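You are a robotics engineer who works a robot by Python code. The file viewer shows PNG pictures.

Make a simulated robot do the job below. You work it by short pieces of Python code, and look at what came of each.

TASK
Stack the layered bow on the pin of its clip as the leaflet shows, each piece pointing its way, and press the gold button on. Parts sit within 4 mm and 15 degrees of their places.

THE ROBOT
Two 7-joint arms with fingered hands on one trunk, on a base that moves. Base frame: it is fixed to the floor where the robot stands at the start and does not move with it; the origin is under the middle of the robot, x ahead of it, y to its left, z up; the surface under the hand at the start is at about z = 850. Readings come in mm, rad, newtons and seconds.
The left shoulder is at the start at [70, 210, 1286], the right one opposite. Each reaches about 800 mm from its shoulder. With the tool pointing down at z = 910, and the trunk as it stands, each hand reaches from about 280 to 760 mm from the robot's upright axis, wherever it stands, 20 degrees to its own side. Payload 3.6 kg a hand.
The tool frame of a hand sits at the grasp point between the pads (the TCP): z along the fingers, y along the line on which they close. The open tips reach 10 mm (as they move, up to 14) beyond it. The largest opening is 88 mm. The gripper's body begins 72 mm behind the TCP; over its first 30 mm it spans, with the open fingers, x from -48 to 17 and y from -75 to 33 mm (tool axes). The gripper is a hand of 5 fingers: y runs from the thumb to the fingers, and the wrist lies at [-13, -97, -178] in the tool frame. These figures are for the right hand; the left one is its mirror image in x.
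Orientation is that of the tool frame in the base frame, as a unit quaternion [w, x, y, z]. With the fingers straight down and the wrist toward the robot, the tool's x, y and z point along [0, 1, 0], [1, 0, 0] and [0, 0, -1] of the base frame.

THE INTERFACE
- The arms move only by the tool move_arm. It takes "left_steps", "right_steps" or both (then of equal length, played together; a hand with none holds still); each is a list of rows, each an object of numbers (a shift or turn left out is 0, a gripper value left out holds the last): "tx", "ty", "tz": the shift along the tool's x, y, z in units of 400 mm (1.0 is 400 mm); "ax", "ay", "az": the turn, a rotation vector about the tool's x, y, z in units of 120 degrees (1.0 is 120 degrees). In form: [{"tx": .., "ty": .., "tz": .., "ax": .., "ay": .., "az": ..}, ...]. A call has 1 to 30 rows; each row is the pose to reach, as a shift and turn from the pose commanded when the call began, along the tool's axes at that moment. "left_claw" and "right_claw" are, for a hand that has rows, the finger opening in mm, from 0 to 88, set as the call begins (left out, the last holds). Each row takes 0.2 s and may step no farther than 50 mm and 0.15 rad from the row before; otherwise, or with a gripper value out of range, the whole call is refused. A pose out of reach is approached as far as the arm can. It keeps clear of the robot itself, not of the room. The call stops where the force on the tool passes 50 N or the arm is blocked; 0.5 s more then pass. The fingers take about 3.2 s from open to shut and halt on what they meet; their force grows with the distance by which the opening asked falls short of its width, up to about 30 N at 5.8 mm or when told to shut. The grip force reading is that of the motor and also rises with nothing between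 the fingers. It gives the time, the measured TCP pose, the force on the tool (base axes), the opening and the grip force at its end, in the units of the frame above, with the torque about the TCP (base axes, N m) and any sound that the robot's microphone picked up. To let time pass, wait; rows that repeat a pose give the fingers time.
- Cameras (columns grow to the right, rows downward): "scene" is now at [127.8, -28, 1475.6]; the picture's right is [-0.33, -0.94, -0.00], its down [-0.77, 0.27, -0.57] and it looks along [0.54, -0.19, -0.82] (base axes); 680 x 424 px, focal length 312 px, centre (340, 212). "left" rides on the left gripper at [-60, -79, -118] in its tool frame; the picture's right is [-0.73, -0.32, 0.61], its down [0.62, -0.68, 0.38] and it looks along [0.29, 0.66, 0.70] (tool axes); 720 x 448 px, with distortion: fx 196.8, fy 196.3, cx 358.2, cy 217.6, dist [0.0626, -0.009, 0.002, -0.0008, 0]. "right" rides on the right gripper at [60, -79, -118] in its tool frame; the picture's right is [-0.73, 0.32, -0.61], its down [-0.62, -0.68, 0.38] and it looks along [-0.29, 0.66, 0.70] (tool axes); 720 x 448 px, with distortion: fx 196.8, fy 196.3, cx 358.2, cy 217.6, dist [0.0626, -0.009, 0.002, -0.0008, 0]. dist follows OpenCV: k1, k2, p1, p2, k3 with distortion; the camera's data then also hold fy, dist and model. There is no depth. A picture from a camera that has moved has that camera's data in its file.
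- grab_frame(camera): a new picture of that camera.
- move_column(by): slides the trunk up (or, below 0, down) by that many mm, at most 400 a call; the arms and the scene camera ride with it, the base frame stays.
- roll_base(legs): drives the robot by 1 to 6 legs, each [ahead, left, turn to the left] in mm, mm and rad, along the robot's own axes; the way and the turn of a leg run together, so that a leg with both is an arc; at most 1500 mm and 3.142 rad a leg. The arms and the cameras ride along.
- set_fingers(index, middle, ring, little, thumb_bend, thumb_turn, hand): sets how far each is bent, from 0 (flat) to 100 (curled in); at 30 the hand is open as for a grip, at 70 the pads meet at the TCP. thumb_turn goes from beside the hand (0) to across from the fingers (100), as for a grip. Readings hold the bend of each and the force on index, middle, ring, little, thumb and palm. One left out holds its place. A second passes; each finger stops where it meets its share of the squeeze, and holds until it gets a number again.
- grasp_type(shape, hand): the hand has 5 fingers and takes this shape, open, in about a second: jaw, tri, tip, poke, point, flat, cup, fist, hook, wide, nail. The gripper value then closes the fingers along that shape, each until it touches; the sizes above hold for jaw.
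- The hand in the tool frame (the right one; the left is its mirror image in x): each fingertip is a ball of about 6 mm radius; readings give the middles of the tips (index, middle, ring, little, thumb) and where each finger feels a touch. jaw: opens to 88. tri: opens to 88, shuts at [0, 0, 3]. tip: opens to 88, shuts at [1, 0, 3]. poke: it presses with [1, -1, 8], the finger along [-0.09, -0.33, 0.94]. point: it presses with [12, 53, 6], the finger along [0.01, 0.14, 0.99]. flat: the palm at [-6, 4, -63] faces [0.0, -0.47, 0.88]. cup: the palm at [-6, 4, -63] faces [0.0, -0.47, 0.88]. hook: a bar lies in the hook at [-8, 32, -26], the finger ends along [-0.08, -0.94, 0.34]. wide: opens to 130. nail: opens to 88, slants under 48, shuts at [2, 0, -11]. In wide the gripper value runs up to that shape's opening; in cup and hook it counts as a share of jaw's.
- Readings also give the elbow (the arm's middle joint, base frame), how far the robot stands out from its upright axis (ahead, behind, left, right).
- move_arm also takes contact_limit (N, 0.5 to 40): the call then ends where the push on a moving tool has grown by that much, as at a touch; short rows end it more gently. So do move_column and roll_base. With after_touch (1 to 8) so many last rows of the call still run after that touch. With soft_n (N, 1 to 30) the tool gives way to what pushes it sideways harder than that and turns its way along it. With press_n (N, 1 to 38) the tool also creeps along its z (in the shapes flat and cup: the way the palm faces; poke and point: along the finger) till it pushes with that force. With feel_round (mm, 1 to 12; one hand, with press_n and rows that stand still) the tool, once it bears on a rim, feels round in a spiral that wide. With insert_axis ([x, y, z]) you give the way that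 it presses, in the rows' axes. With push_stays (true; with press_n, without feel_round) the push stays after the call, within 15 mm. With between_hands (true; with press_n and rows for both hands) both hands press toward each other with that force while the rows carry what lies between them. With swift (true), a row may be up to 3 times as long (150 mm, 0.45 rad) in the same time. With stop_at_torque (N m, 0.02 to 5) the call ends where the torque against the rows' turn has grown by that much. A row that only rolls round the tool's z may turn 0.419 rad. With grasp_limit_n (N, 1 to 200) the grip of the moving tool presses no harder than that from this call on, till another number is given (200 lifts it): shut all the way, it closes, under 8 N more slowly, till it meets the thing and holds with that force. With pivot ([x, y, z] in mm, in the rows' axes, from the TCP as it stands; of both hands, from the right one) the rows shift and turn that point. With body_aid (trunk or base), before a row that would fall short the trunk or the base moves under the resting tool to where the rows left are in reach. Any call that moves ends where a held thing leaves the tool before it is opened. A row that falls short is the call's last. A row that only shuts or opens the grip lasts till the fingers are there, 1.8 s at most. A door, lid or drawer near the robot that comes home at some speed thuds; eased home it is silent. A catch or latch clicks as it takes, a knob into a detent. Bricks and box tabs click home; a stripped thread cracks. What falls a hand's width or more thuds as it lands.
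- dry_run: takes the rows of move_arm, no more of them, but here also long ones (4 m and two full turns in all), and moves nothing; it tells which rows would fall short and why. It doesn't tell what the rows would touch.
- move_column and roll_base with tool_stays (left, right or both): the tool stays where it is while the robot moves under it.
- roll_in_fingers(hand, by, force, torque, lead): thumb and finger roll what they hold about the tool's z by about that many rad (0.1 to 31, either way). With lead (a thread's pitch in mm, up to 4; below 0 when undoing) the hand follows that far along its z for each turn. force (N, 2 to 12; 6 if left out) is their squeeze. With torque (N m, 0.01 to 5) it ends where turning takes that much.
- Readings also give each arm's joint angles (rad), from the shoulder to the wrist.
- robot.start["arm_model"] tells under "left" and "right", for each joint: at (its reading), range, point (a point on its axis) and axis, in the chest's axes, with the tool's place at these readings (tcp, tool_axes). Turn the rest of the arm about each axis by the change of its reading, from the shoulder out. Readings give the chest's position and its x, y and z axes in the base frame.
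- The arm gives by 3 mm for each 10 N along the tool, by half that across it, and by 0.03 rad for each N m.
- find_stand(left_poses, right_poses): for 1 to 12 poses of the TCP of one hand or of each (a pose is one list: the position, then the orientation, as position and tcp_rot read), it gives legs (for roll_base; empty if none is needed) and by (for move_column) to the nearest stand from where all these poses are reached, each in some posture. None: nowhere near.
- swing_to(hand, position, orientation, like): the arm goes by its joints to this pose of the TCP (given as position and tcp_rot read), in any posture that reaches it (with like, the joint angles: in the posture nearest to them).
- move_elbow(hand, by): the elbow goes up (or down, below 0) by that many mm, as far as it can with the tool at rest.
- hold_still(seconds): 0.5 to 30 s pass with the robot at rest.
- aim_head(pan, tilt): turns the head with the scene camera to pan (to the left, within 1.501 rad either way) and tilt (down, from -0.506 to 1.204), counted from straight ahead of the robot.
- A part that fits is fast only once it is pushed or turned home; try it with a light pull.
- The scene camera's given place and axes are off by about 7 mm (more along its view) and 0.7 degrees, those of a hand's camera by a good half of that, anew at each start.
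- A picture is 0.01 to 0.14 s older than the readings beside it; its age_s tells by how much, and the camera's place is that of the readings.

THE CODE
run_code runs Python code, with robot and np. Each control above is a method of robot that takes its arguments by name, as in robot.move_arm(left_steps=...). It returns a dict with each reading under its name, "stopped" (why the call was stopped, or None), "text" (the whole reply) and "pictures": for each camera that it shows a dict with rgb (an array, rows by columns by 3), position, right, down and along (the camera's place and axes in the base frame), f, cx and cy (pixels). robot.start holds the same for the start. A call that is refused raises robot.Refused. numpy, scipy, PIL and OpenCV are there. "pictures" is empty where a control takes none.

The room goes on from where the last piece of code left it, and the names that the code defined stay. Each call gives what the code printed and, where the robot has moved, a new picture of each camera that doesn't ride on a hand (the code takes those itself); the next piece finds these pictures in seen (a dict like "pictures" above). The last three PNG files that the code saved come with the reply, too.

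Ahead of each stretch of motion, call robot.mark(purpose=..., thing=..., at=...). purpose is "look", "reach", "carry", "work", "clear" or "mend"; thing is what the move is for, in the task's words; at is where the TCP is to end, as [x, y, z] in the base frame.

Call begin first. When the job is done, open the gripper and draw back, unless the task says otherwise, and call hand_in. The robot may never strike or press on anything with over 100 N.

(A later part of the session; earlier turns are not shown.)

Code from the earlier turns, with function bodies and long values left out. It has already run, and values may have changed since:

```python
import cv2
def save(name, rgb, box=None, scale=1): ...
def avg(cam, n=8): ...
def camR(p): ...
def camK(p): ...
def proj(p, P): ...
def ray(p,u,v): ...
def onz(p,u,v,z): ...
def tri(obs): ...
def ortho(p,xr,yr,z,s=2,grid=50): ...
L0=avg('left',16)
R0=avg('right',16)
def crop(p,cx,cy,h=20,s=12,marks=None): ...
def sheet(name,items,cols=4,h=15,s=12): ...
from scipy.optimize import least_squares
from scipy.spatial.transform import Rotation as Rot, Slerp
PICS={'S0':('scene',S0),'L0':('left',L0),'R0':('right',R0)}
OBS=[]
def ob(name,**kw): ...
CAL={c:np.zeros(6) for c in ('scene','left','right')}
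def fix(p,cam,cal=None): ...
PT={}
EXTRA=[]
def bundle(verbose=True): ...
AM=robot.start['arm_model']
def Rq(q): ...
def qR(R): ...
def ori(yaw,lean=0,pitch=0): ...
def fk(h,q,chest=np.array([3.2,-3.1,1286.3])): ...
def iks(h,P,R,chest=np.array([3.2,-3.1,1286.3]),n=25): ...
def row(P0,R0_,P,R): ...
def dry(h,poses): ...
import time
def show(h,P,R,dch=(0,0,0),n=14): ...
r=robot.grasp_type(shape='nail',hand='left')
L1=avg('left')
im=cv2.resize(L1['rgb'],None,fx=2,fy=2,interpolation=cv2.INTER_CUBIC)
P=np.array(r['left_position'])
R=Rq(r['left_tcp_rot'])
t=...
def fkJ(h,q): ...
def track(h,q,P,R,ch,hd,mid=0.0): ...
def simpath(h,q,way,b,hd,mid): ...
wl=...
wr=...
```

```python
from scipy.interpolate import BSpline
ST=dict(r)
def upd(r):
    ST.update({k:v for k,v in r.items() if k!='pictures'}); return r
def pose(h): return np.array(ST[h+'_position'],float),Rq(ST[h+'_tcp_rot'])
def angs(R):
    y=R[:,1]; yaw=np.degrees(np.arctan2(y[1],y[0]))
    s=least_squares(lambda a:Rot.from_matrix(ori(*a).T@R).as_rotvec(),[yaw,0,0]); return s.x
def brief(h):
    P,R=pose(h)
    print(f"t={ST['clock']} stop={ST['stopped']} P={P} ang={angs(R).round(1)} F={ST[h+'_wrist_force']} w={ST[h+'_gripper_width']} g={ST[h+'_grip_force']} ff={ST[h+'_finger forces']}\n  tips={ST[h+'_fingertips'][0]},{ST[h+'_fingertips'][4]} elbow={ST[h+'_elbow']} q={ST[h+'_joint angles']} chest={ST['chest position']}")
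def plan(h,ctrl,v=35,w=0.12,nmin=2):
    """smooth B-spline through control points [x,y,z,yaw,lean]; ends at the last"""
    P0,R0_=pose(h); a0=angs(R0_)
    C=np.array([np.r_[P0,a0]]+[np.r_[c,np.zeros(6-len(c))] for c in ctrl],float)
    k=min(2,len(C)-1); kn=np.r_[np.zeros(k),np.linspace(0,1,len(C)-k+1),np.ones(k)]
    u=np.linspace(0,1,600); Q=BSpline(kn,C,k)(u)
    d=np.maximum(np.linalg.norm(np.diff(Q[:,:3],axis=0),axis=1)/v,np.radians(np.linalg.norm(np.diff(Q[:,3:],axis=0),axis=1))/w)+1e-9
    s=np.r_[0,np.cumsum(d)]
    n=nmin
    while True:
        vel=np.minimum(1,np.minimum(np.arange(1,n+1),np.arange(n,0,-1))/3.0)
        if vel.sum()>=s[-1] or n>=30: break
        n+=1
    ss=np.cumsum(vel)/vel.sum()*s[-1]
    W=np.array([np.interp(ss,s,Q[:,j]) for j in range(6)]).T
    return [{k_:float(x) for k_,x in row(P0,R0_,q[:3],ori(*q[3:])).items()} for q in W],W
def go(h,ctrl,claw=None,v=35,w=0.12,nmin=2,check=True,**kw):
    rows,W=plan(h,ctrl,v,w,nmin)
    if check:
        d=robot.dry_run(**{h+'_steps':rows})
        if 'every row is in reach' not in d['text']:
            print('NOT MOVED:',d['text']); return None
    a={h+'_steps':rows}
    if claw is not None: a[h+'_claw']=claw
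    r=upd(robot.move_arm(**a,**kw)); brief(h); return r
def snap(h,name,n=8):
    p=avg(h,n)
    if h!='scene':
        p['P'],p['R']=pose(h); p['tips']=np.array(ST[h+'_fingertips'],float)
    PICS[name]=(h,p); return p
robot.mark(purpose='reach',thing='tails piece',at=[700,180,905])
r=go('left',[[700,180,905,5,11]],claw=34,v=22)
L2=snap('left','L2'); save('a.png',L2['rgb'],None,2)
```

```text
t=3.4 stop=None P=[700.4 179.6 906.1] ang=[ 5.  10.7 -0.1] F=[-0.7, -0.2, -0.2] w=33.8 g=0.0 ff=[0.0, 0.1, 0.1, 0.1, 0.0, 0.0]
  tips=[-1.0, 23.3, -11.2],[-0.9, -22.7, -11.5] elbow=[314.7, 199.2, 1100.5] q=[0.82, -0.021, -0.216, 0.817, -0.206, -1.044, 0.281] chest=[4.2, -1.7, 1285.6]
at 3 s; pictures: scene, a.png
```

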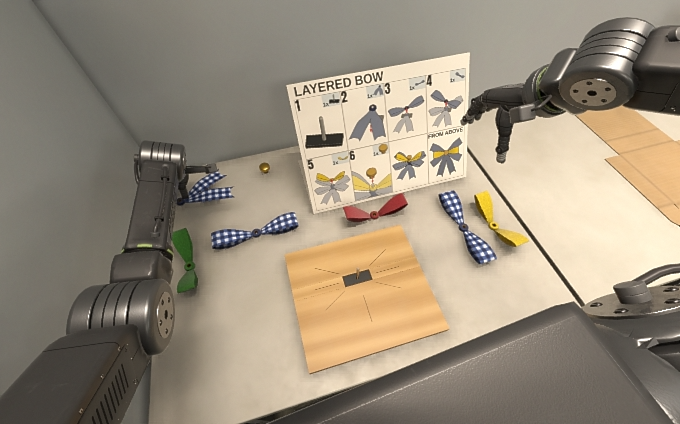

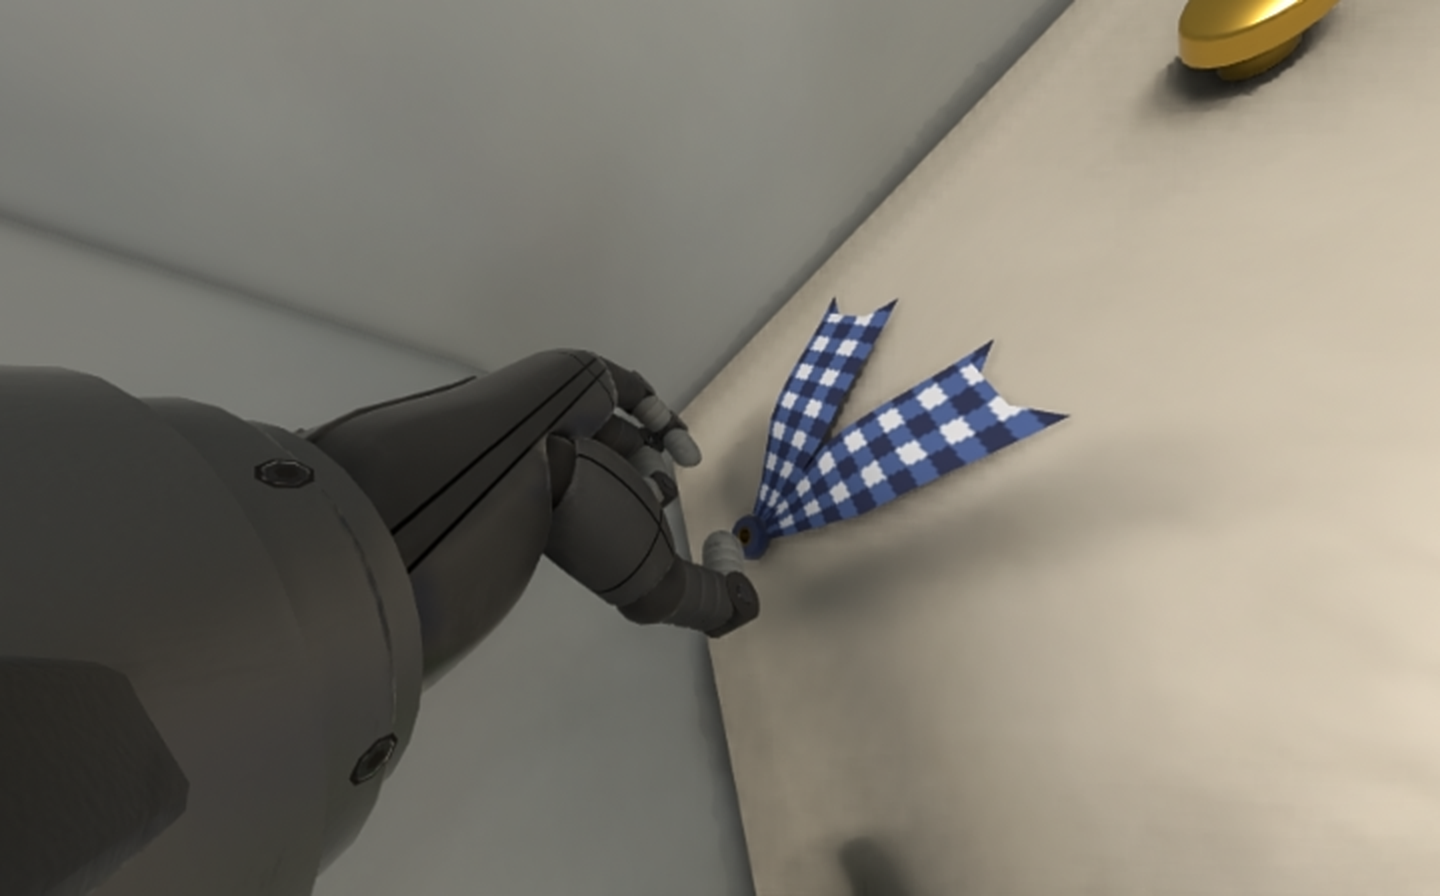

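```python
F=fix(L2,'left')
tp=proj(F,L2['P']+L2['tips'][[0,4]]@L2['R'].T); print(tp)
print({n:proj(F,PT[n])[0].round(1) for n in ('T','t1','t2','t3','t4','corner')})
sheet('a.png',[(L2,373,268),(L2,417,149),(L2,449,149),(L2,497,170),(L2,535,207),(L2,342,222),(L2,360,277),(L2,340,207)])
```

```text
[[341.46299958 226.81630896]
 [360.09134929 277.3514662 ]]
{'T': array([373.3, 265.8]), 't1': array([418.6, 145.8]), 't2': array([451.1, 146.4]), 't3': array([500. , 166.8]), 't4': array([540.1, 204.2]), 'corner': array([332.9, 212.2])}
at 3 s; pictures: a.png
```

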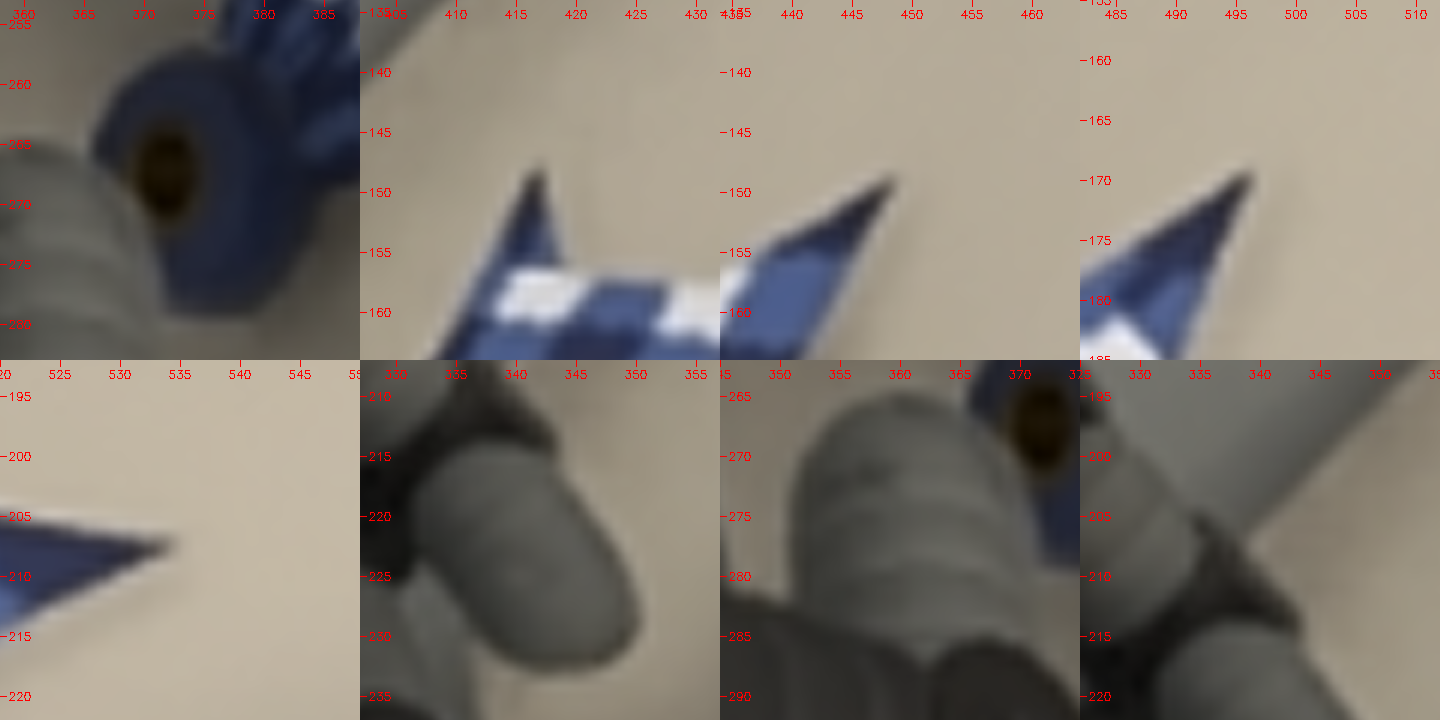

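```python
ob('T',L2=(371.7,267.2))
ob('t1',L2=(417,147.2,.8));ob('t2',L2=(448.9,148.4,.8));ob('t3',L2=(496.7,168.8,.8));ob('t4',L2=(535.2,207.2,.8))
bundle()
robot.mark(purpose='reach',thing='tails piece',at=[700,180,905])
r=upd(robot.roll_base(legs=[[27,-173,-0.3]],tool_stays='both')); print(r['text'])
L3=snap('left','L3'); save('a.png',L3['rgb'],None,2)
R3=snap('right','R3'); save('b.png',R3['rgb'],None,2)
```

```text
scene [ -1.6  -0.8 -15.2] [-0.02  0.48 -0.36]
left [ 2.3  0.1 -5.3] [0.06 0.19 0.06]
right [-0.  -2.3 -1.9] [-0.44  0.21 -0.11]
A [549.5  42.3 861.9] [2.4 2.3 2.4] [('S0', [0.1, -0.4]), ('L0', [0.0, 0.1]), ('R0', [-0.0, -0.0])]
B [ 397.7 -423.   861.9] [2.9 2.7 2.5] [('S0', [-0.1, 0.0]), ('R0', [0.0, 0.0])]
G [514.5 199.  861.9] [2.3 2.8 2.5] [('S0', [-0.2, 0.1]), ('L0', [0.1, -0.1])]
Red [ 502.1 -238.2  861.9] [2.6 2.  2.5] [('S0', [-0.1, -0.0]), ('R0', [0.0, 0.1])]
T [709.3 208.3 860.9] [2.3 2.7 2.1] [('S0', [-0.1, 0.1]), ('L0', [-0.0, -0.1]), ('L2', [0.0, 0.0])]
Y [ 377.3 -492.3  861.9] [3.1 3.2 2.5] [('S0', [0.1, 0.1]), ('R0', [-0.0, -0.1])]
bFL [467.6  -6.3 866.2] [2.5 2.4 2.8] [('S0', [-0.0, 0.1]), ('R0', [0.0, 0.0])]
bFR [ 451.3 -282.6  866.2] [2.8 2.2 2.8] [('S0', [-0.2, 0.3]), ('R0', [0.2, 0.1])]
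cFR [ 371.3 -169.6  866.1] [2.5 2.  2.8] [('S0', [0.2, -0.1]), ('R0', [-0.0, -0.1])]
cNR [ 347.  -168.6  866.2] [2.5 2.  2.8] [('S0', [0.1, -0.0]), ('R0', [-0.0, -0.0])]
corner [827.2 252.4 854.8] [25.9 10.  20.2] [('S0', [0.1, -0.0]), ('L0', [-0.0, 0.0])]
lL [ 558.5 -109.   863.2] [3.1 2.3 3.8] [('S0', [-0.0, -0.0]), ('R0', [-0.0, 0.0])]
lR [ 536.  -506.6  866.5] [ 6.8  7.1 10.7] [('S0', [-0.1, -0.1]), ('R0', [-0.0, 0.1])]
t1 [792.2 102.6 855.5] [3.6 2.7 3.2] [('S0', [-0.1, 0.1]), ('L0', [-0.1, -0.2]), ('R0', [-0.1, 0.2]), ('L2', [0.0, 0.0])]
t2 [761.9  83.7 854.2] [3.3 2.6 3.1] [('S0', [0.3, -0.4]), ('L0', [-0.2, 0.3]), ('R0', [-0.2, -0.1]), ('L2', [0.1, -0.1])]
t3 [715.6  72.9 854.3] [2.8 2.5 3. ] [('S0', [-0.4, -0.1]), ('L0', [-0.3, -0.0]), ('R0', [0.2, 0.0]), ('L2', [0.2, 0.0])]
t4 [678.7  75.8 853.6] [2.5 2.4 2.9] [('S0', [0.5, 0.4]), ('L0', [-0.9, 0.3]), ('R0', [-0.1, -0.3]), ('L2', [0.3, -0.2])]
clock: 8.7
left_position: [701.4, 178.1, 907.0]
left_tcp_rot: [-0.068, 0.675, 0.732, 0.063]
left_wrist_force: [1.1, 0.3, -0.3]
left_wrist_torque: [-0.02, 0.01, 0.02]
left_gripper_width: 33.8
left_grip_force: 0.0
left_shape: nail
left_bend: [64.0, 93.0, 95.0, 96.0, 44.0, 100.0]
left_finger forces: [0.0, 0.0, 0.0, 0.0, 0.1, 0.1]
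left_fingertips: [[-1.0, 23.3, -11.2], [7.6, -2.6, -39.0], [21.6, -5.8, -46.0], [30.9, -6.9, -52.0], [-0.9, -22.7, -11.5]]
left_joint angles: [0.457, 0.545, 0.195, 1.157, 0.215, -1.093, -0.026]
left_elbow: [311.6, 120.0, 1064.7]
right_position: [421.4, -383.5, 1126.0]
right_tcp_rot: [-0.003, 0.709, 0.705, -0.003]
right_wrist_force: [-0.3, 0.2, -0.8]
right_wrist_torque: [0.01, 0.05, 0.02]
right_gripper_width: 87.6
right_grip_force: 0.2
right_shape: jaw
right_bend: [30.0, 30.0, 30.0, 30.0, 30.0, 97.0]
right_finger forces: [0.0, 0.0, 0.0, 0.0, 0.1, 0.0]
right_fingertips: [[4.5, 49.1, 1.8], [-8.3, 50.4, 2.6], [-23.3, 49.2, 0.6], [-36.4, 47.5, -15.7], [-0.1, -50.1, 0.7]]
right_joint angles: [1.522, 0.754, -1.438, 2.227, 1.012, -1.422, 1.19]
right_elbow: [179.7, -648.7, 1275.2]
trunk travel left (down, up): [-819.0, 121.0]
robot x, y, heading: [0.0, -176.7, -0.307]
stands out: [619.0, 267.0, 590.0, 464.0]
chest position: [5.4, -175.8, 1281.4]
chest axes: [[0.9548, -0.2972, -0.0029], [0.2972, 0.9548, -0.0005], [0.0029, -0.0003, 1.0]]
head pan, tilt: [-0.339, 0.96]
at 9 s; pictures: scene, a.png, b.png
```

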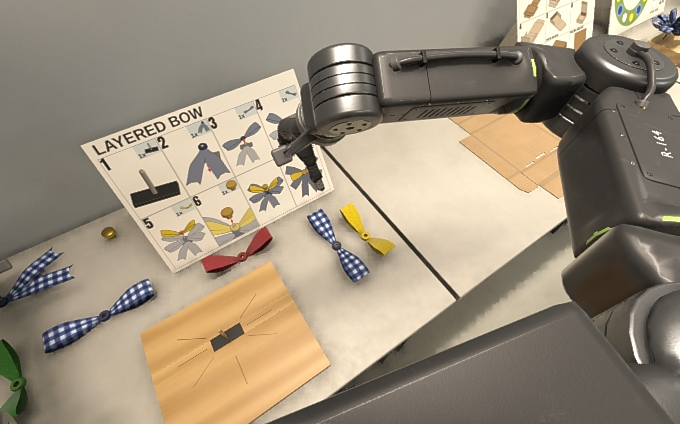

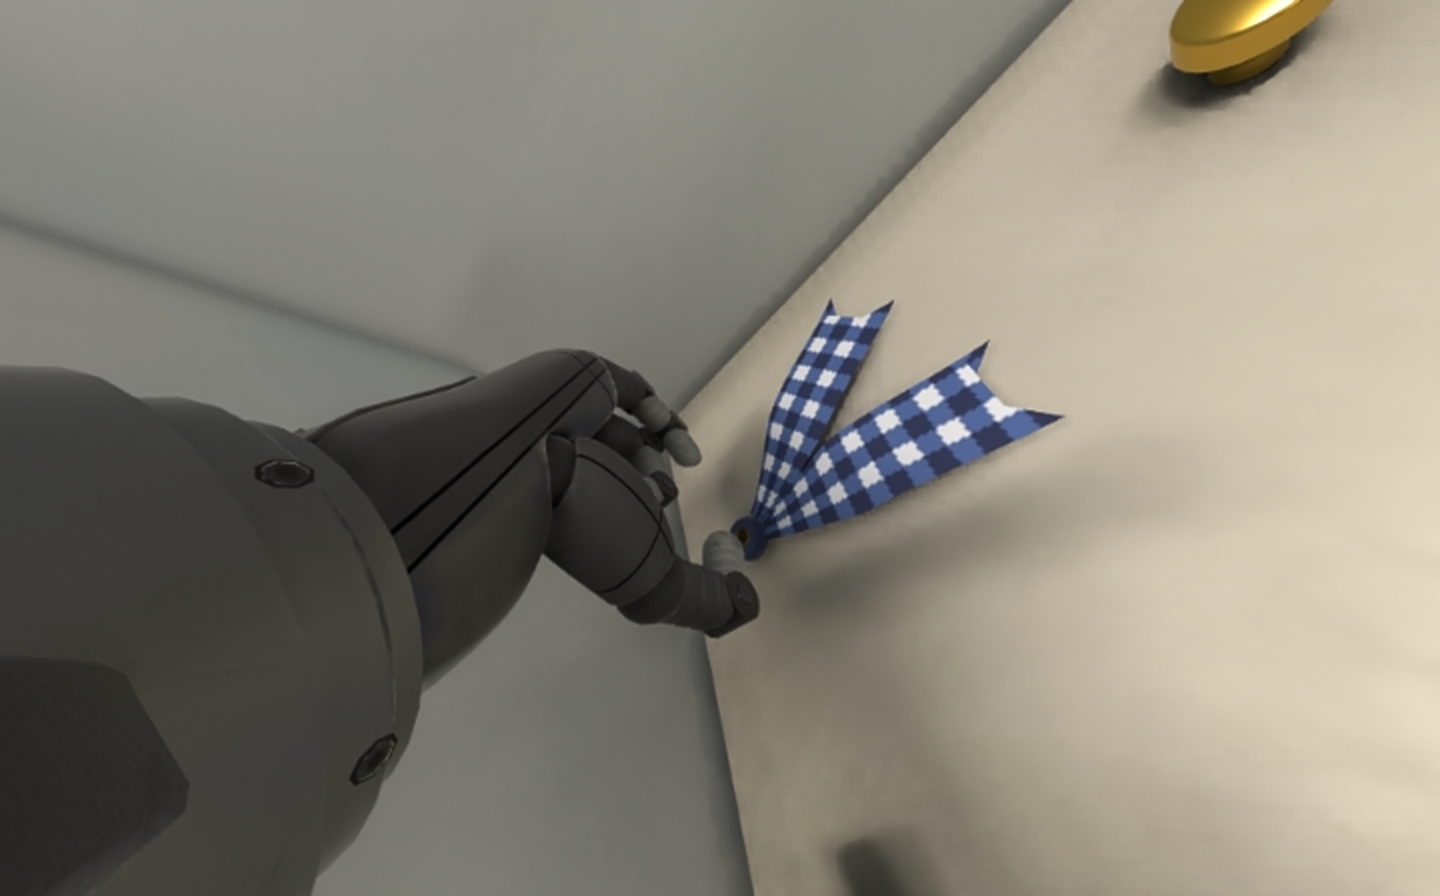

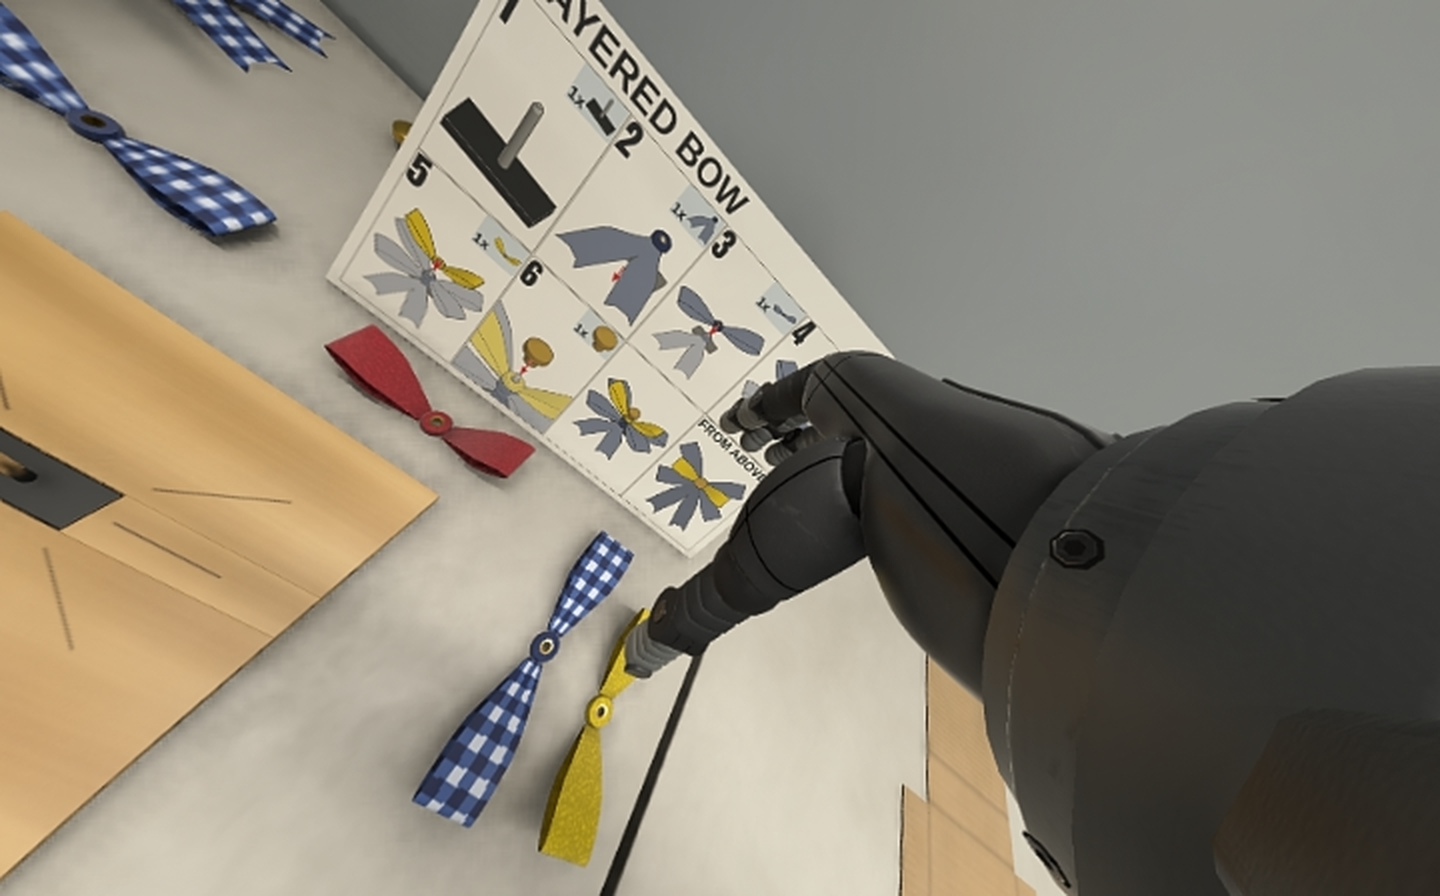

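```python
S3=snap('scene','S3',12)
def tcp_for(pt,local,yaw,lean=0,pitch=0): return np.array(pt,float)-ori(yaw,lean,pitch)@np.array(local,float)
def mid(h): t=np.array(ST[h+'_fingertips'],float); return (t[0]+t[4])/2
P=tcp_for([711.5,208.6,874],mid('left'),8,13)
robot.mark(purpose='reach',thing='tails piece',at=P.round().tolist())
r=go('left',[[*(P+[-2,-4,14]),8,13],[*P,8,13]],v=16)
L4=snap('left','L4')
def view(p,h,name='a.png',pts=None,c=(355,245),hh=45,s=10,gain=1.5):
    F=fix(p,h); m=list(proj(F,p['P']+p['tips'][[0,4]]@p['R'].T))
    if pts is not None: m+=list(proj(F,pts))
    q=dict(p); q['rgb']=(255*(p['rgb']/255.)**(1/gain)).astype(np.uint8)
    save(name,crop(q,c[0],c[1],hh,s,m)); print(np.round(m,1).tolist())
view(L4,'left',pts=[PT['T']])
F=fix(L4,'left')
sheet('b.png',[(L4,*proj(F,PT[n])[0].round().astype(int)) for n in ('t1','t2','t3','t4')]+[(L3,*proj(fix(L3,'left'),PT[n])[0].round().astype(int)) for n in ('t1','t2','t3','t4','T')])
```

```text
t=11.1 stop=None P=[710.1 210.6 862.7] ang=[ 7.6 12.8  0.2] F=[-0.2, 0.0, 0.3] w=33.8 g=0.0 ff=[0.1, 0.0, 0.1, 0.1, 0.0, 0.0]
  tips=[-1.0, 23.3, -11.2],[-0.9, -22.7, -11.5] elbow=[331.7, 110.3, 1073.3] q=[0.539, 0.55, 0.169, 0.873, 0.154, -0.897, -0.024] chest=[5.4, -175.5, 1281.4]
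[[342.2, 225.5], [359.8, 273.6], [362.2, 251.7]]
at 11 s; pictures: scene, a.png, b.png
```

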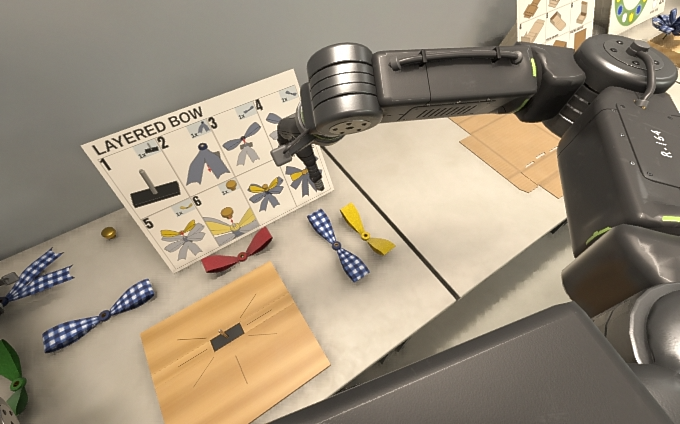

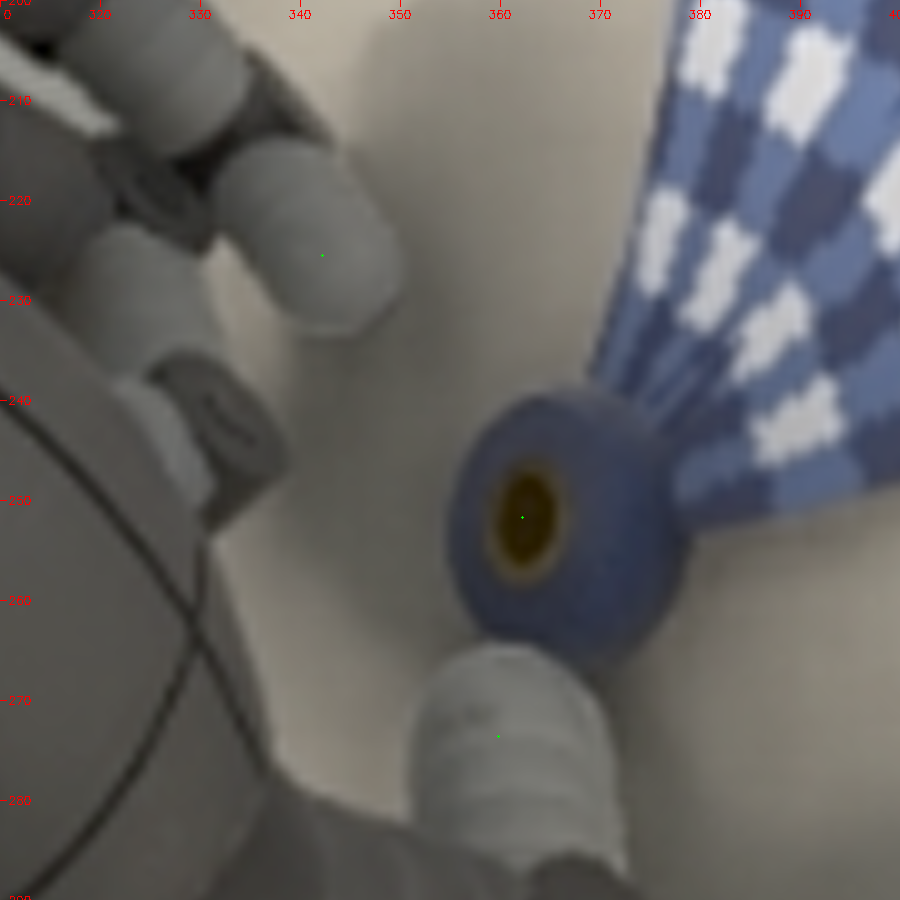

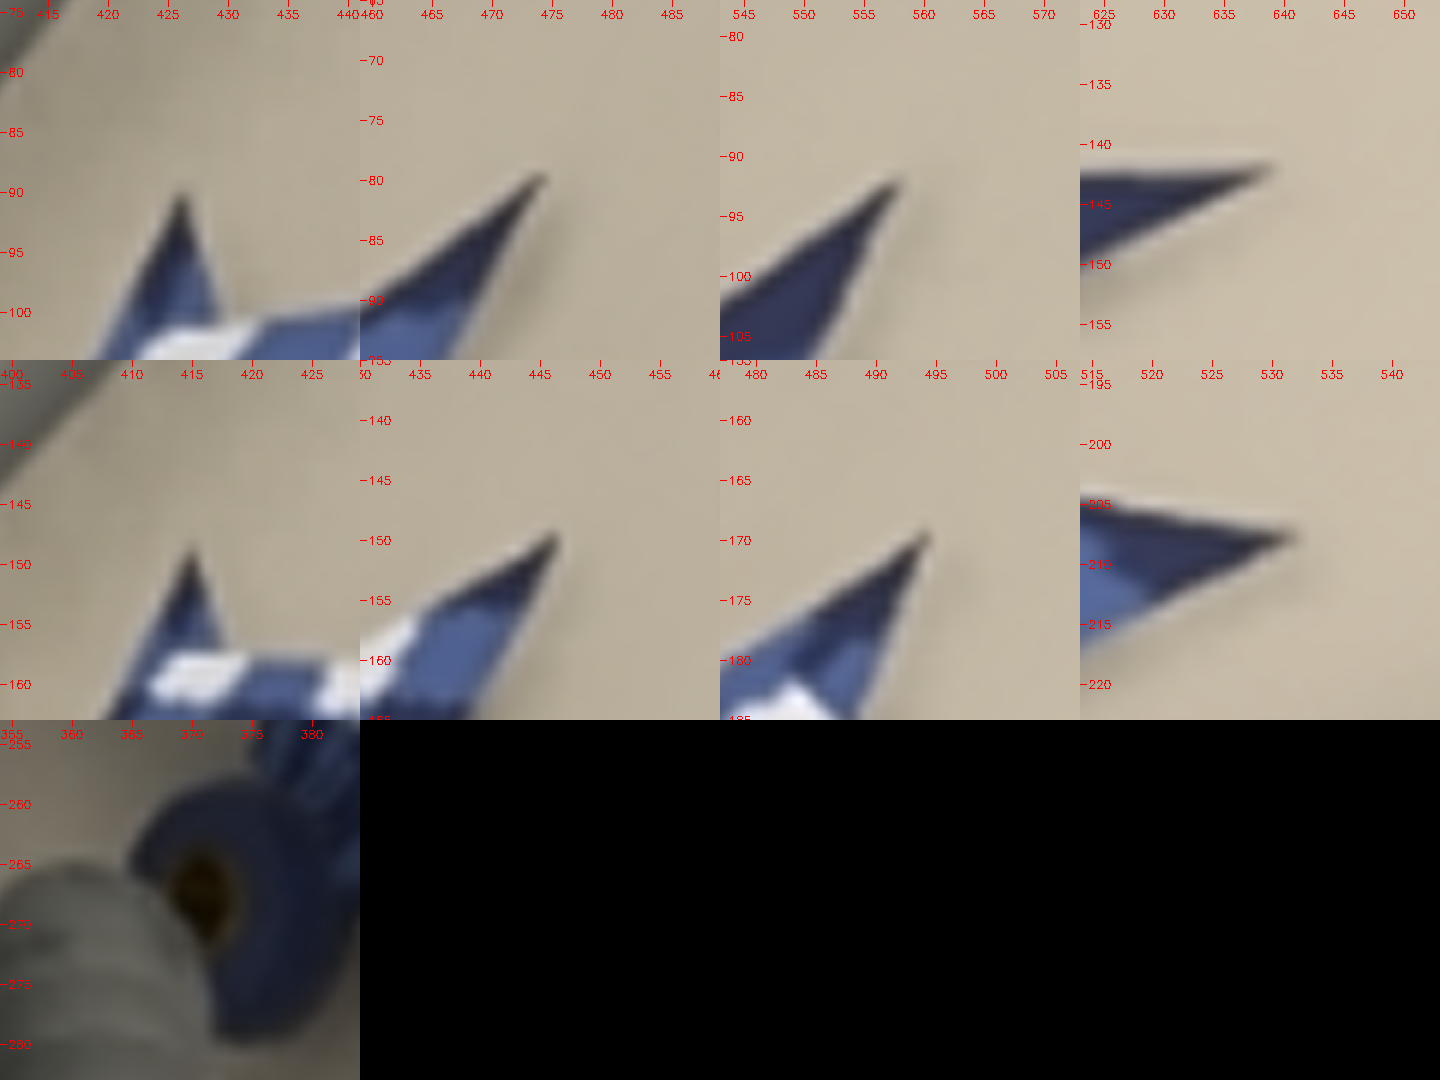

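```python
ob('T',L4=(362.5,252.0,.3),L3=(370.7,267.8))
ob('t1',L4=(426.2,89.3,.8),L3=(415,148,.8));ob('t2',L4=(474.7,79,.8),L3=(446.6,149,.8));ob('t3',L4=(558.3,91.4,.8),L3=(494.5,169.1,.8));ob('t4',L4=(640,141.8,1),L3=(532.6,207.6,.8))
TIPOBS=[('L4',0,343.3,226.3),('L4',4,360.2,274.0)]
DP={}
def bundle(verbose=True,show=None):
    names=sorted({o[0] for o in OBS}); cams=['scene','left','right']; pk=sorted({o[1] for o in OBS})
    X0=[]
    for n in names:
        o=[(fix(PICS[k][1],PICS[k][0]),u,v) for nn,k,u,v,s in OBS if nn==n]
        X0.append(PT[n] if n in PT else (tri(o)[0] if len(o)>1 else onz(*o[0],860)))
    x0=np.concatenate([CAL[c] for c in cams]+X0+[DP.get(k,np.zeros(6)) for k in pk]); o2=18+3*len(names)
    idx={k:[j for j,o in enumerate(OBS) if o[1]==k] for k in pk}
    UV=np.array([o[2:4] for o in OBS]);SG=np.array([o[4] for o in OBS])[:,None]
    def un(x): return {c:x[6*i:6*i+6] for i,c in enumerate(cams)},{n:x[18+3*i:21+3*i] for i,n in enumerate(names)},{k:x[o2+6*i:o2+6*i+6] for i,k in enumerate(pk)}
    def f(x):
        cal,P,dp=un(x); E=np.zeros((len(OBS),2))
        for k in pk:
            c,p=PICS[k]; E[idx[k]]=proj(fix(p,c,{c:cal[c]+dp[k]}),[P[OBS[j][0]] for j in idx[k]])
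        r=[((E-UV)/SG).ravel()]
        r.append(cal['scene']/[4,4,9,.008,.008,.008]); r.append(cal['left']/[2.3,2.3,5,.005,.005,.005]); r.append(cal['right']/[2.3,2.3,5,.005,.005,.005])
        for k in pk: r.append(dp[k]/([1.5]*3+[.003]*3 if PICS[k][0]=='scene' else [.4]*3+[.002]*3))
        for k,i,u,v in TIPOBS:
            c,p=PICS[k]; r.append((proj(fix(p,c,cal),p['P']+p['R']@p['tips'][i])[0]-[u,v])/1.0)
        for e in EXTRA: r.append(np.atleast_1d(e(P,cal)))
        return np.concatenate(r)
    s=least_squares(f,x0,x_scale='jac',loss='soft_l1',f_scale=2,max_nfev=25); cal,P,dp=un(s.x)
    CAL.update(cal);PT.update(P);DP.update(dp)
    sd=np.sqrt(np.diag(np.linalg.pinv(s.jac.T@s.jac)))
    if verbose:
        for c in cams: print(c,cal[c][:3].round(1),np.degrees(cal[c][3:]).round(2))
        for i,n in enumerate(names):
            if show is None or n in show: print(n,P[n].round(1),sd[18+3*i:21+3*i].round(1),[(k,(s.fun[2*j:2*j+2]*sg).round(1).tolist()) for j,(nn,k,u,v,sg) in enumerate(OBS) if nn==n])
def FX(k):
    c,p=PICS[k]; return fix(p,c,{c:CAL[c]+DP.get(k,0)})
bundle()
print({k:(v[:3].round(1),np.degrees(v[3:]).round(2)) for k,v in DP.items()})
def circ(c,r,n=36,R=np.eye(3)):
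    a=np.linspace(0,2*np.pi,n,endpoint=False); return np.array(c)+(np.stack([np.cos(a),np.sin(a),0*a],1)*r)@R.T
T=onz(fix(L4,'left'),362.5,252,PT['T'][2]); print(T)
def view(p,h,name='a.png',pts=None,c=(355,245),hh=45,s=10,gain=1.5):
    F=fix(p,h); m=list(proj(F,p['P']+p['tips'][[0,4]]@p['R'].T)) if 'tips' in p else []
    if pts is not None: m+=list(proj(F,pts))
    q=dict(p); q['rgb']=(255*(p['rgb']/255.)**(1/gain)).astype(np.uint8)
    im=crop(q,c[0],c[1],hh,s,m)
    if name: save(name,im)
    return im
view(L4,'left',pts=np.vstack([circ(T,11),circ(T-[0,0,8],11),circ(T,3.75,12)]),c=(365,252),hh=25,s=18,gain=1.8);
```

```text
scene [ -1.8  -0.8 -16.4] [ 0.01  0.37 -0.38]
left [ 1.7  0.  -4.8] [-0.01  0.13 -0.06]
right [ 0.3 -1.8 -2.6] [-0.33  0.15 -0.13]
A [549.8  42.5 861.2] [1.5 1.4 2.4] [('S0', [0.1, -0.4]), ('L0', [0.0, 0.1]), ('R0', [-0.0, -0.0])]
B [ 396.8 -424.   861.2] [2.6 2.7 2.5] [('S0', [-0.1, 0.0]), ('R0', [0.0, 0.0])]
G [515.  199.7 861.2] [1.3 1.6 2.4] [('S0', [-0.2, 0.1]), ('L0', [0.1, -0.1])]
Red [ 501.8 -238.7  861.2] [2.2 1.7 2.4] [('S0', [-0.1, -0.0]), ('R0', [0.0, 0.1])]
T [709.7 208.2 860.7] [1.4 1.6 1.8] [('S0', [-0.0, 0.1]), ('L0', [0.2, -0.0]), ('L2', [0.0, 0.1]), ('L4', [0.1, -0.1]), ('L3', [-0.4, 0.0])]
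Y [ 376.3 -493.5  861.2] [2.8 3.2 2.5] [('S0', [0.1, 0.1]), ('R0', [-0.0, -0.1])]
bFL [467.5  -6.2 865.6] [1.8 1.8 2.8] [('S0', [-0.0, 0.1]), ('R0', [0.0, 0.0])]
bFR [ 450.8 -283.3  865.6] [2.4 2.  2.8] [('S0', [-0.2, 0.3]), ('R0', [0.2, 0.1])]
cFR [ 370.7 -169.8  865.6] [2.  1.7 2.8] [('S0', [0.2, -0.1]), ('R0', [-0.0, -0.1])]
cNR [ 346.4 -168.8  865.6] [2.  1.7 2.8] [('S0', [0.1, -0.0]), ('R0', [-0.0, -0.0])]
corner [827.3 252.1 855.1] [25.7  9.5 20.1] [('S0', [0.1, -0.0]), ('L0', [-0.1, 0.1])]
lL [ 558.6 -109.3  862.6] [2.6 1.9 3.7] [('S0', [-0.0, -0.0]), ('R0', [-0.0, 0.0])]
lR [ 535.6 -508.1  865.5] [ 6.7  7.2 10.7] [('S0', [-0.1, -0.1]), ('R0', [-0.0, 0.1])]
t1 [793.4 102.6 854.5] [2.8 1.6 2.7] [('S0', [-0.1, 0.1]), ('L0', [-0.2, -0.0]), ('R0', [-0.0, 0.3]), ('L2', [-0.2, 0.2]), ('L4', [0.1, -0.2]), ('L3', [0.1, 0.1])]
t2 [762.4  83.3 853.9] [2.3 1.5 2.7] [('S0', [0.3, -0.4]), ('L0', [0.0, 0.1]), ('R0', [-0.2, -0.2]), ('L2', [0.1, -0.2]), ('L4', [-0.3, 0.1]), ('L3', [0.4, -0.0])]
t3 [716.2  72.6 853.8] [1.8 1.5 2.6] [('S0', [-0.3, -0.1]), ('L0', [-0.1, -0.2]), ('R0', [0.3, 0.1]), ('L2', [0.1, -0.2]), ('L4', [0.1, 0.1]), ('L3', [-0.3, 0.3])]
t4 [679.   75.5 853.2] [1.6 1.4 2.5] [('S0', [0.6, 0.4]), ('L0', [-0.6, 0.1]), ('R0', [-0.2, -0.4]), ('L2', [0.4, -0.4]), ('L4', [0.0, 0.3]), ('L3', [-0.2, -0.1])]
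{'L0': (array([0.1, 0. , 0.1]), array([ 0.01, -0.  ,  0.01])), 'L2': (array([ 0.2, -0.1, -0.3]), array([-0.  , -0.08,  0.04])), 'L3': (array([-0.5,  0.1,  0.1]), array([ 0.02,  0.14, -0.04])), 'L4': (array([ 0.2, -0. ,  0. ]), array([-0.03, -0.03, -0.02])), 'R0': (array([ 0., -0., -0.]), array([-0.05,  0.02, -0.02])), 'S0': (array([-0.3, -0.1, -0.3]), array([ 0.  ,  0.05, -0.05]))}
[709.7396038  208.75252596 860.66822074]
at 11 s; pictures: a.png
```

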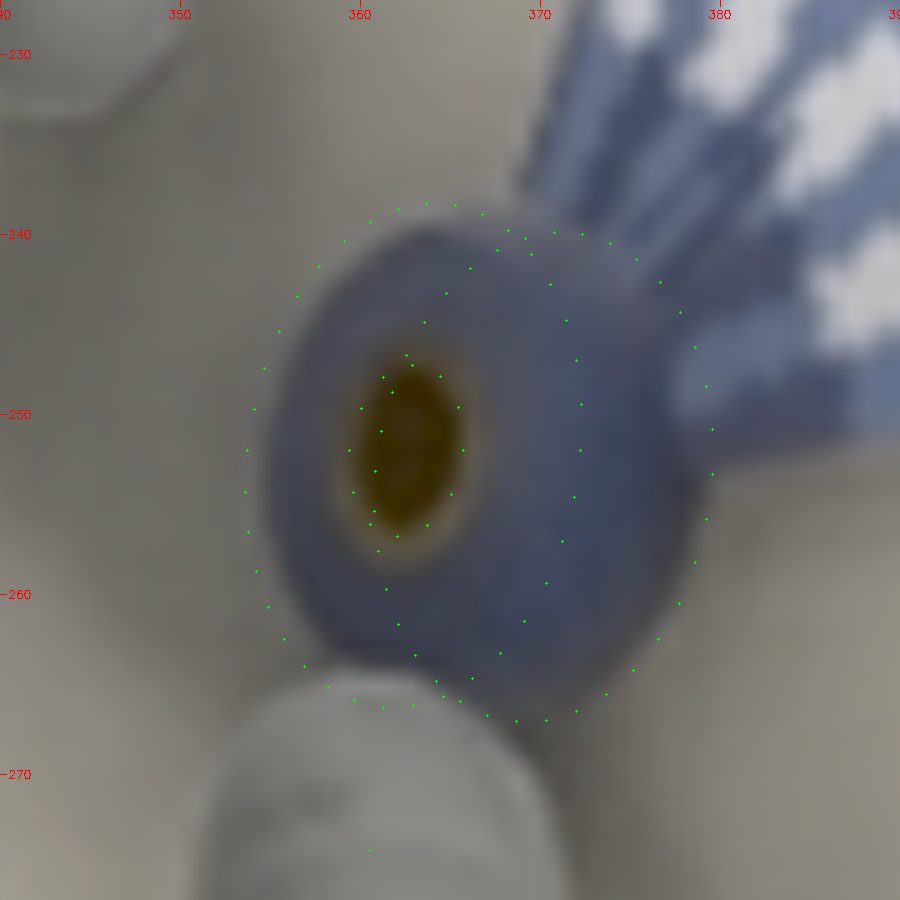

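```python
def rel(h,ds,claw=None,dyaw=None,**kw):
    P0,R0_=pose(h)
    rows=[]
    for i,d in enumerate(ds):
        R=R0_ if dyaw is None else Rot.from_euler('z',dyaw[i],degrees=True).as_matrix()@R0_
        rows.append({k:float(x) for k,x in row(P0,R0_,P0+np.array(d,float),R).items()})
    a={h+'_steps':rows}
    if claw is not None: a[h+'_claw']=claw
    r=upd(robot.move_arm(**a,**kw)); brief(h)
    ex=[l for l in r['text'].split('\n') if not l.startswith(('left_','right_','clock','trunk','robot x','stands','chest','head'))]
    if ex: print('  >>',ex)
    return r
def down(h): return (pose(h)[1].T@np.array([0,0,-1.])).round(4).tolist()
def midw(h): P,R=pose(h); return P+R@mid(h)
d=np.r_[(T-midw('left'))[:2],0]; print(d)
robot.mark(purpose='reach',thing='tails piece',at=(pose('left')[0]+d-[0,0,15]).round().tolist())
r=rel('left',[d*.6]+[d]*7,press_n=3,insert_axis=down('left'))
print(midw('left'))
L5=snap('left','L5'); view(L5,'left',pts=[T],hh=40,s=11);
```

```text
[-1.15550644  1.51588606  0.        ]
t=13.1 stop=None P=[707.9 213.6 853.8] ang=[ 7.6 12.8  0.2] F=[-0.6, 0.2, 0.1] w=33.8 g=0.1 ff=[0.0, 0.0, 0.0, 0.0, 0.0, 0.0]
  tips=[-1.0, 23.3, -11.2],[-0.9, -22.7, -11.5] elbow=[331.7, 110.6, 1077.3] q=[0.539, 0.546, 0.168, 0.843, 0.154, -0.866, -0.026] chest=[5.3, -175.5, 1281.4]
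  >> ["left joints allow a turn about the tool's z of: [0.524, -0.873]"]
[708.69511024 210.23663989 864.65682313]
at 13 s; pictures: scene, a.png
```

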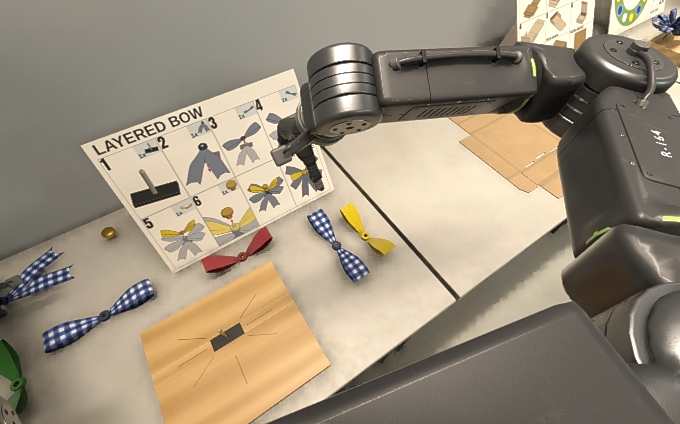

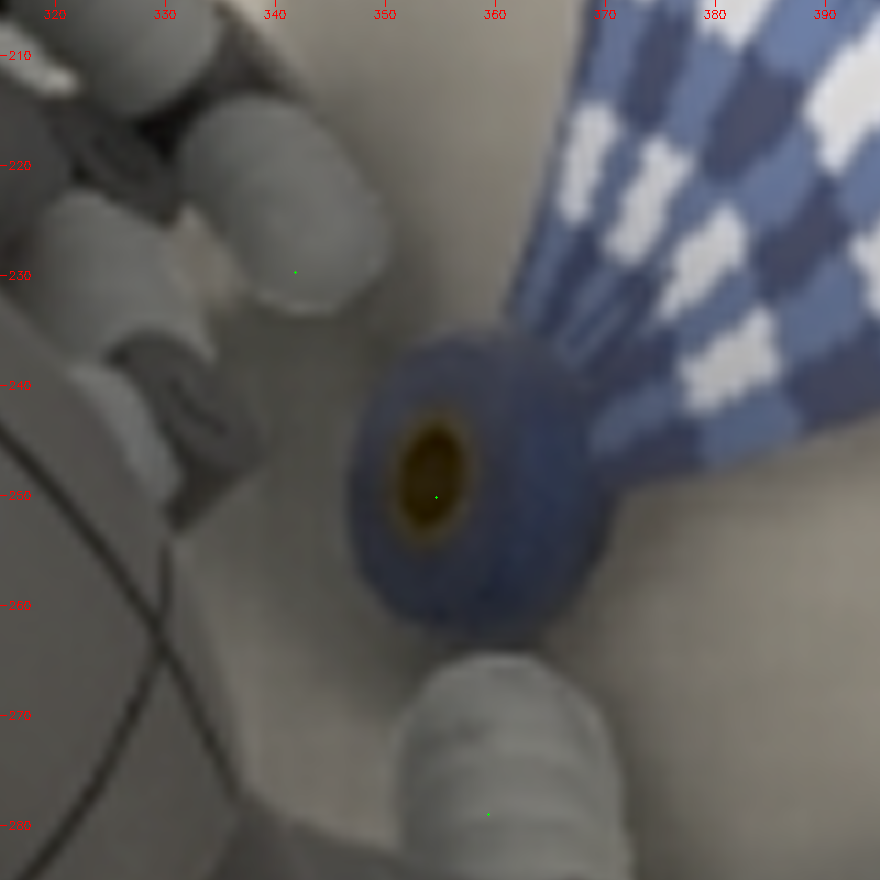

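```python
for k in ('L2','L3','L4','L5','R3'):
    p=PICS[k][1]; print(k,(p['R'].T@(p['position']-p['P'])).round(2),(camR(p)@p['R']).round(4).tolist())
for h,p in (('left',L0),('right',R0)):
    R=Rq(robot.start[h+'_tcp_rot']);print((R.T@(p['position']-robot.start[h+'_position'])).round(2),(camR(p)@R).round(4).tolist())
g=robot.grab_frame(camera='left'); print(g.keys(), g['pictures']['left']['position'],L5['position'],L4['position'])
```

```text
L2 [ -59.35  -79.37 -117.88] [[-0.7253, -0.3237, 0.6075], [0.6249, -0.6799, 0.3837], [0.289, 0.658, 0.6955]]
L3 [ -60.75  -80.78 -116.04] [[-0.7276, -0.3219, 0.6058], [0.6219, -0.6824, 0.3841], [0.2897, 0.6562, 0.6967]]
L4 [ -60.13  -80.11 -117.66] [[-0.7262, -0.3219, 0.6074], [0.6225, -0.6827, 0.3825], [0.2917, 0.6559, 0.6963]]
L5 [ -62.65  -78.14 -118.24] [[-0.7266, -0.3207, 0.6075], [0.6218, -0.6831, 0.3832], [0.2921, 0.6562, 0.6958]]
R3 [  59.65  -80.03 -116.83] [[-0.7269, 0.3221, -0.6065], [-0.6227, -0.6817, 0.3843], [-0.2897, 0.657, 0.6961]]
[ -61.19  -80.12 -118.47] [[-0.7247, -0.3242, 0.6081], [0.6254, -0.6799, 0.3829], [0.2893, 0.6578, 0.6954]]
[  58.37  -79.87 -117.7 ] [[-0.7252, 0.3238, -0.6076], [-0.6248, -0.6801, 0.3835], [-0.2889, 0.6578, 0.6956]]
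dict_keys(['stopped', 'text', 'taken', 'pictures']) [642.5 116.7 955.5] [642.5 116.7 955.5] [642.4 116.  964.4]
at 13 s; pictures: none, as the robot has not moved
```

```python
C0={'left':np.array([-60.2,-79.4,-117.7]),'right':np.array([60.2,-79.4,-117.7])}
_m=np.array([[-0.7261,-0.3226,0.6072],[0.6234,-0.6814,0.3835],[0.2900,0.6569,0.6959]]);U,_,Vt=np.linalg.svd(_m);_m=U@Vt
RC={'left':_m,'right':np.diag([-1,1,1.])@_m@np.diag([-1,1,1.])}
def merge(p,h):
    Rb=camR(p).T@RC[h]; U,_,Vt=np.linalg.svd(Rb+p['R']); R=U@Vt
    P=(p['P']+p['position']-R@C0[h])/2
    p['P'],p['R']=P,R; p['position']=P+R@C0[h]; p['right'],p['down'],p['along']=RC[h]@R.T
for h,p in (('left',L0),('right',R0)):
    p['P']=np.array(robot.start[h+'_position']);p['R']=Rq(robot.start[h+'_tcp_rot']);p['tips']=np.array(robot.start[h+'_fingertips'])
for k,(h,p) in PICS.items():
    if h!='scene': merge(p,h)
def snap(h,name,n=8):
    p=avg(h,n)
    if h!='scene':
        p['P'],p['R']=pose(h); p['tips']=np.array(ST[h+'_fingertips'],float); merge(p,h)
    PICS[name]=(h,p); return p
def pmid(p): return p['P']+p['R']@(p['tips'][0]+p['tips'][4])/2
ob('T',L5=(354.2,248.5,.3))
bundle(show=['T','A','t3'])
T=onz(fix(L5,'left'),354.2,248.5,PT['T'][2]); print(T,pmid(L5))
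d=np.r_[(T-pmid(L5))[:2],0]; print(d)
if np.linalg.norm(d)<3:
    r=rel('left',[d*.5-[0,0,1]]+[d-[0,0,2]]*7,press_n=3,insert_axis=down('left'))
    L6=snap('left','L6'); print(pmid(L6)); view(L6,'left',pts=[T],hh=40,s=11);
```

```text
scene [ -2.2  -0.5 -16.2] [ 0.03  0.38 -0.4 ]
left [ 1.9  1.  -4.8] [-0.07  0.13 -0.07]
right [ 0.2 -1.4 -2.5] [-0.33  0.16 -0.1 ]
A [549.7  43.2 860.7] [1.5 1.4 2.4] [('S0', [0.1, -0.4]), ('L0', [0.0, 0.1]), ('R0', [-0.0, -0.0])]
T [709.3 208.7 860.8] [1.3 1.6 1.7] [('S0', [-0.0, 0.1]), ('L0', [0.1, -0.1]), ('L2', [-0.1, 0.1]), ('L4', [-0.0, -0.0]), ('L3', [-0.2, 0.1]), ('L5', [0.1, -0.1])]
t3 [716.1  73.1 853.3] [1.8 1.5 2.5] [('S0', [-0.2, -0.1]), ('L0', [0.1, -0.3]), ('R0', [0.3, 0.1]), ('L2', [0.0, -0.2]), ('L4', [0.1, 0.1]), ('L3', [-0.2, 0.4])]
[709.52174433 209.57230549 860.84294439] [709.44179502 209.13581795 864.66600579]
[0.07994931 0.43648754 0.        ]
t=15.2 stop=None P=[707.8 213.4 846.6] ang=[ 7.9 12.9 -0.1] F=[-0.5, 0.7, 2.6] w=34.2 g=0.1 ff=[3.2, 0.1, 0.0, 0.0, 0.0, 0.1]
  tips=[-1.0, 23.3, -11.2],[-0.9, -22.7, -11.5] elbow=[333.9, 114.2, 1078.9] q=[0.55, 0.543, 0.164, 0.803, 0.15, -0.831, -0.028] chest=[4.4, -176.4, 1282.2]
  >> ["left joints allow a turn about the tool's z of: [0.524, -0.873]"]
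[708.38582321 210.01700926 856.9433378 ]
at 15 s; pictures: scene, a.png
```

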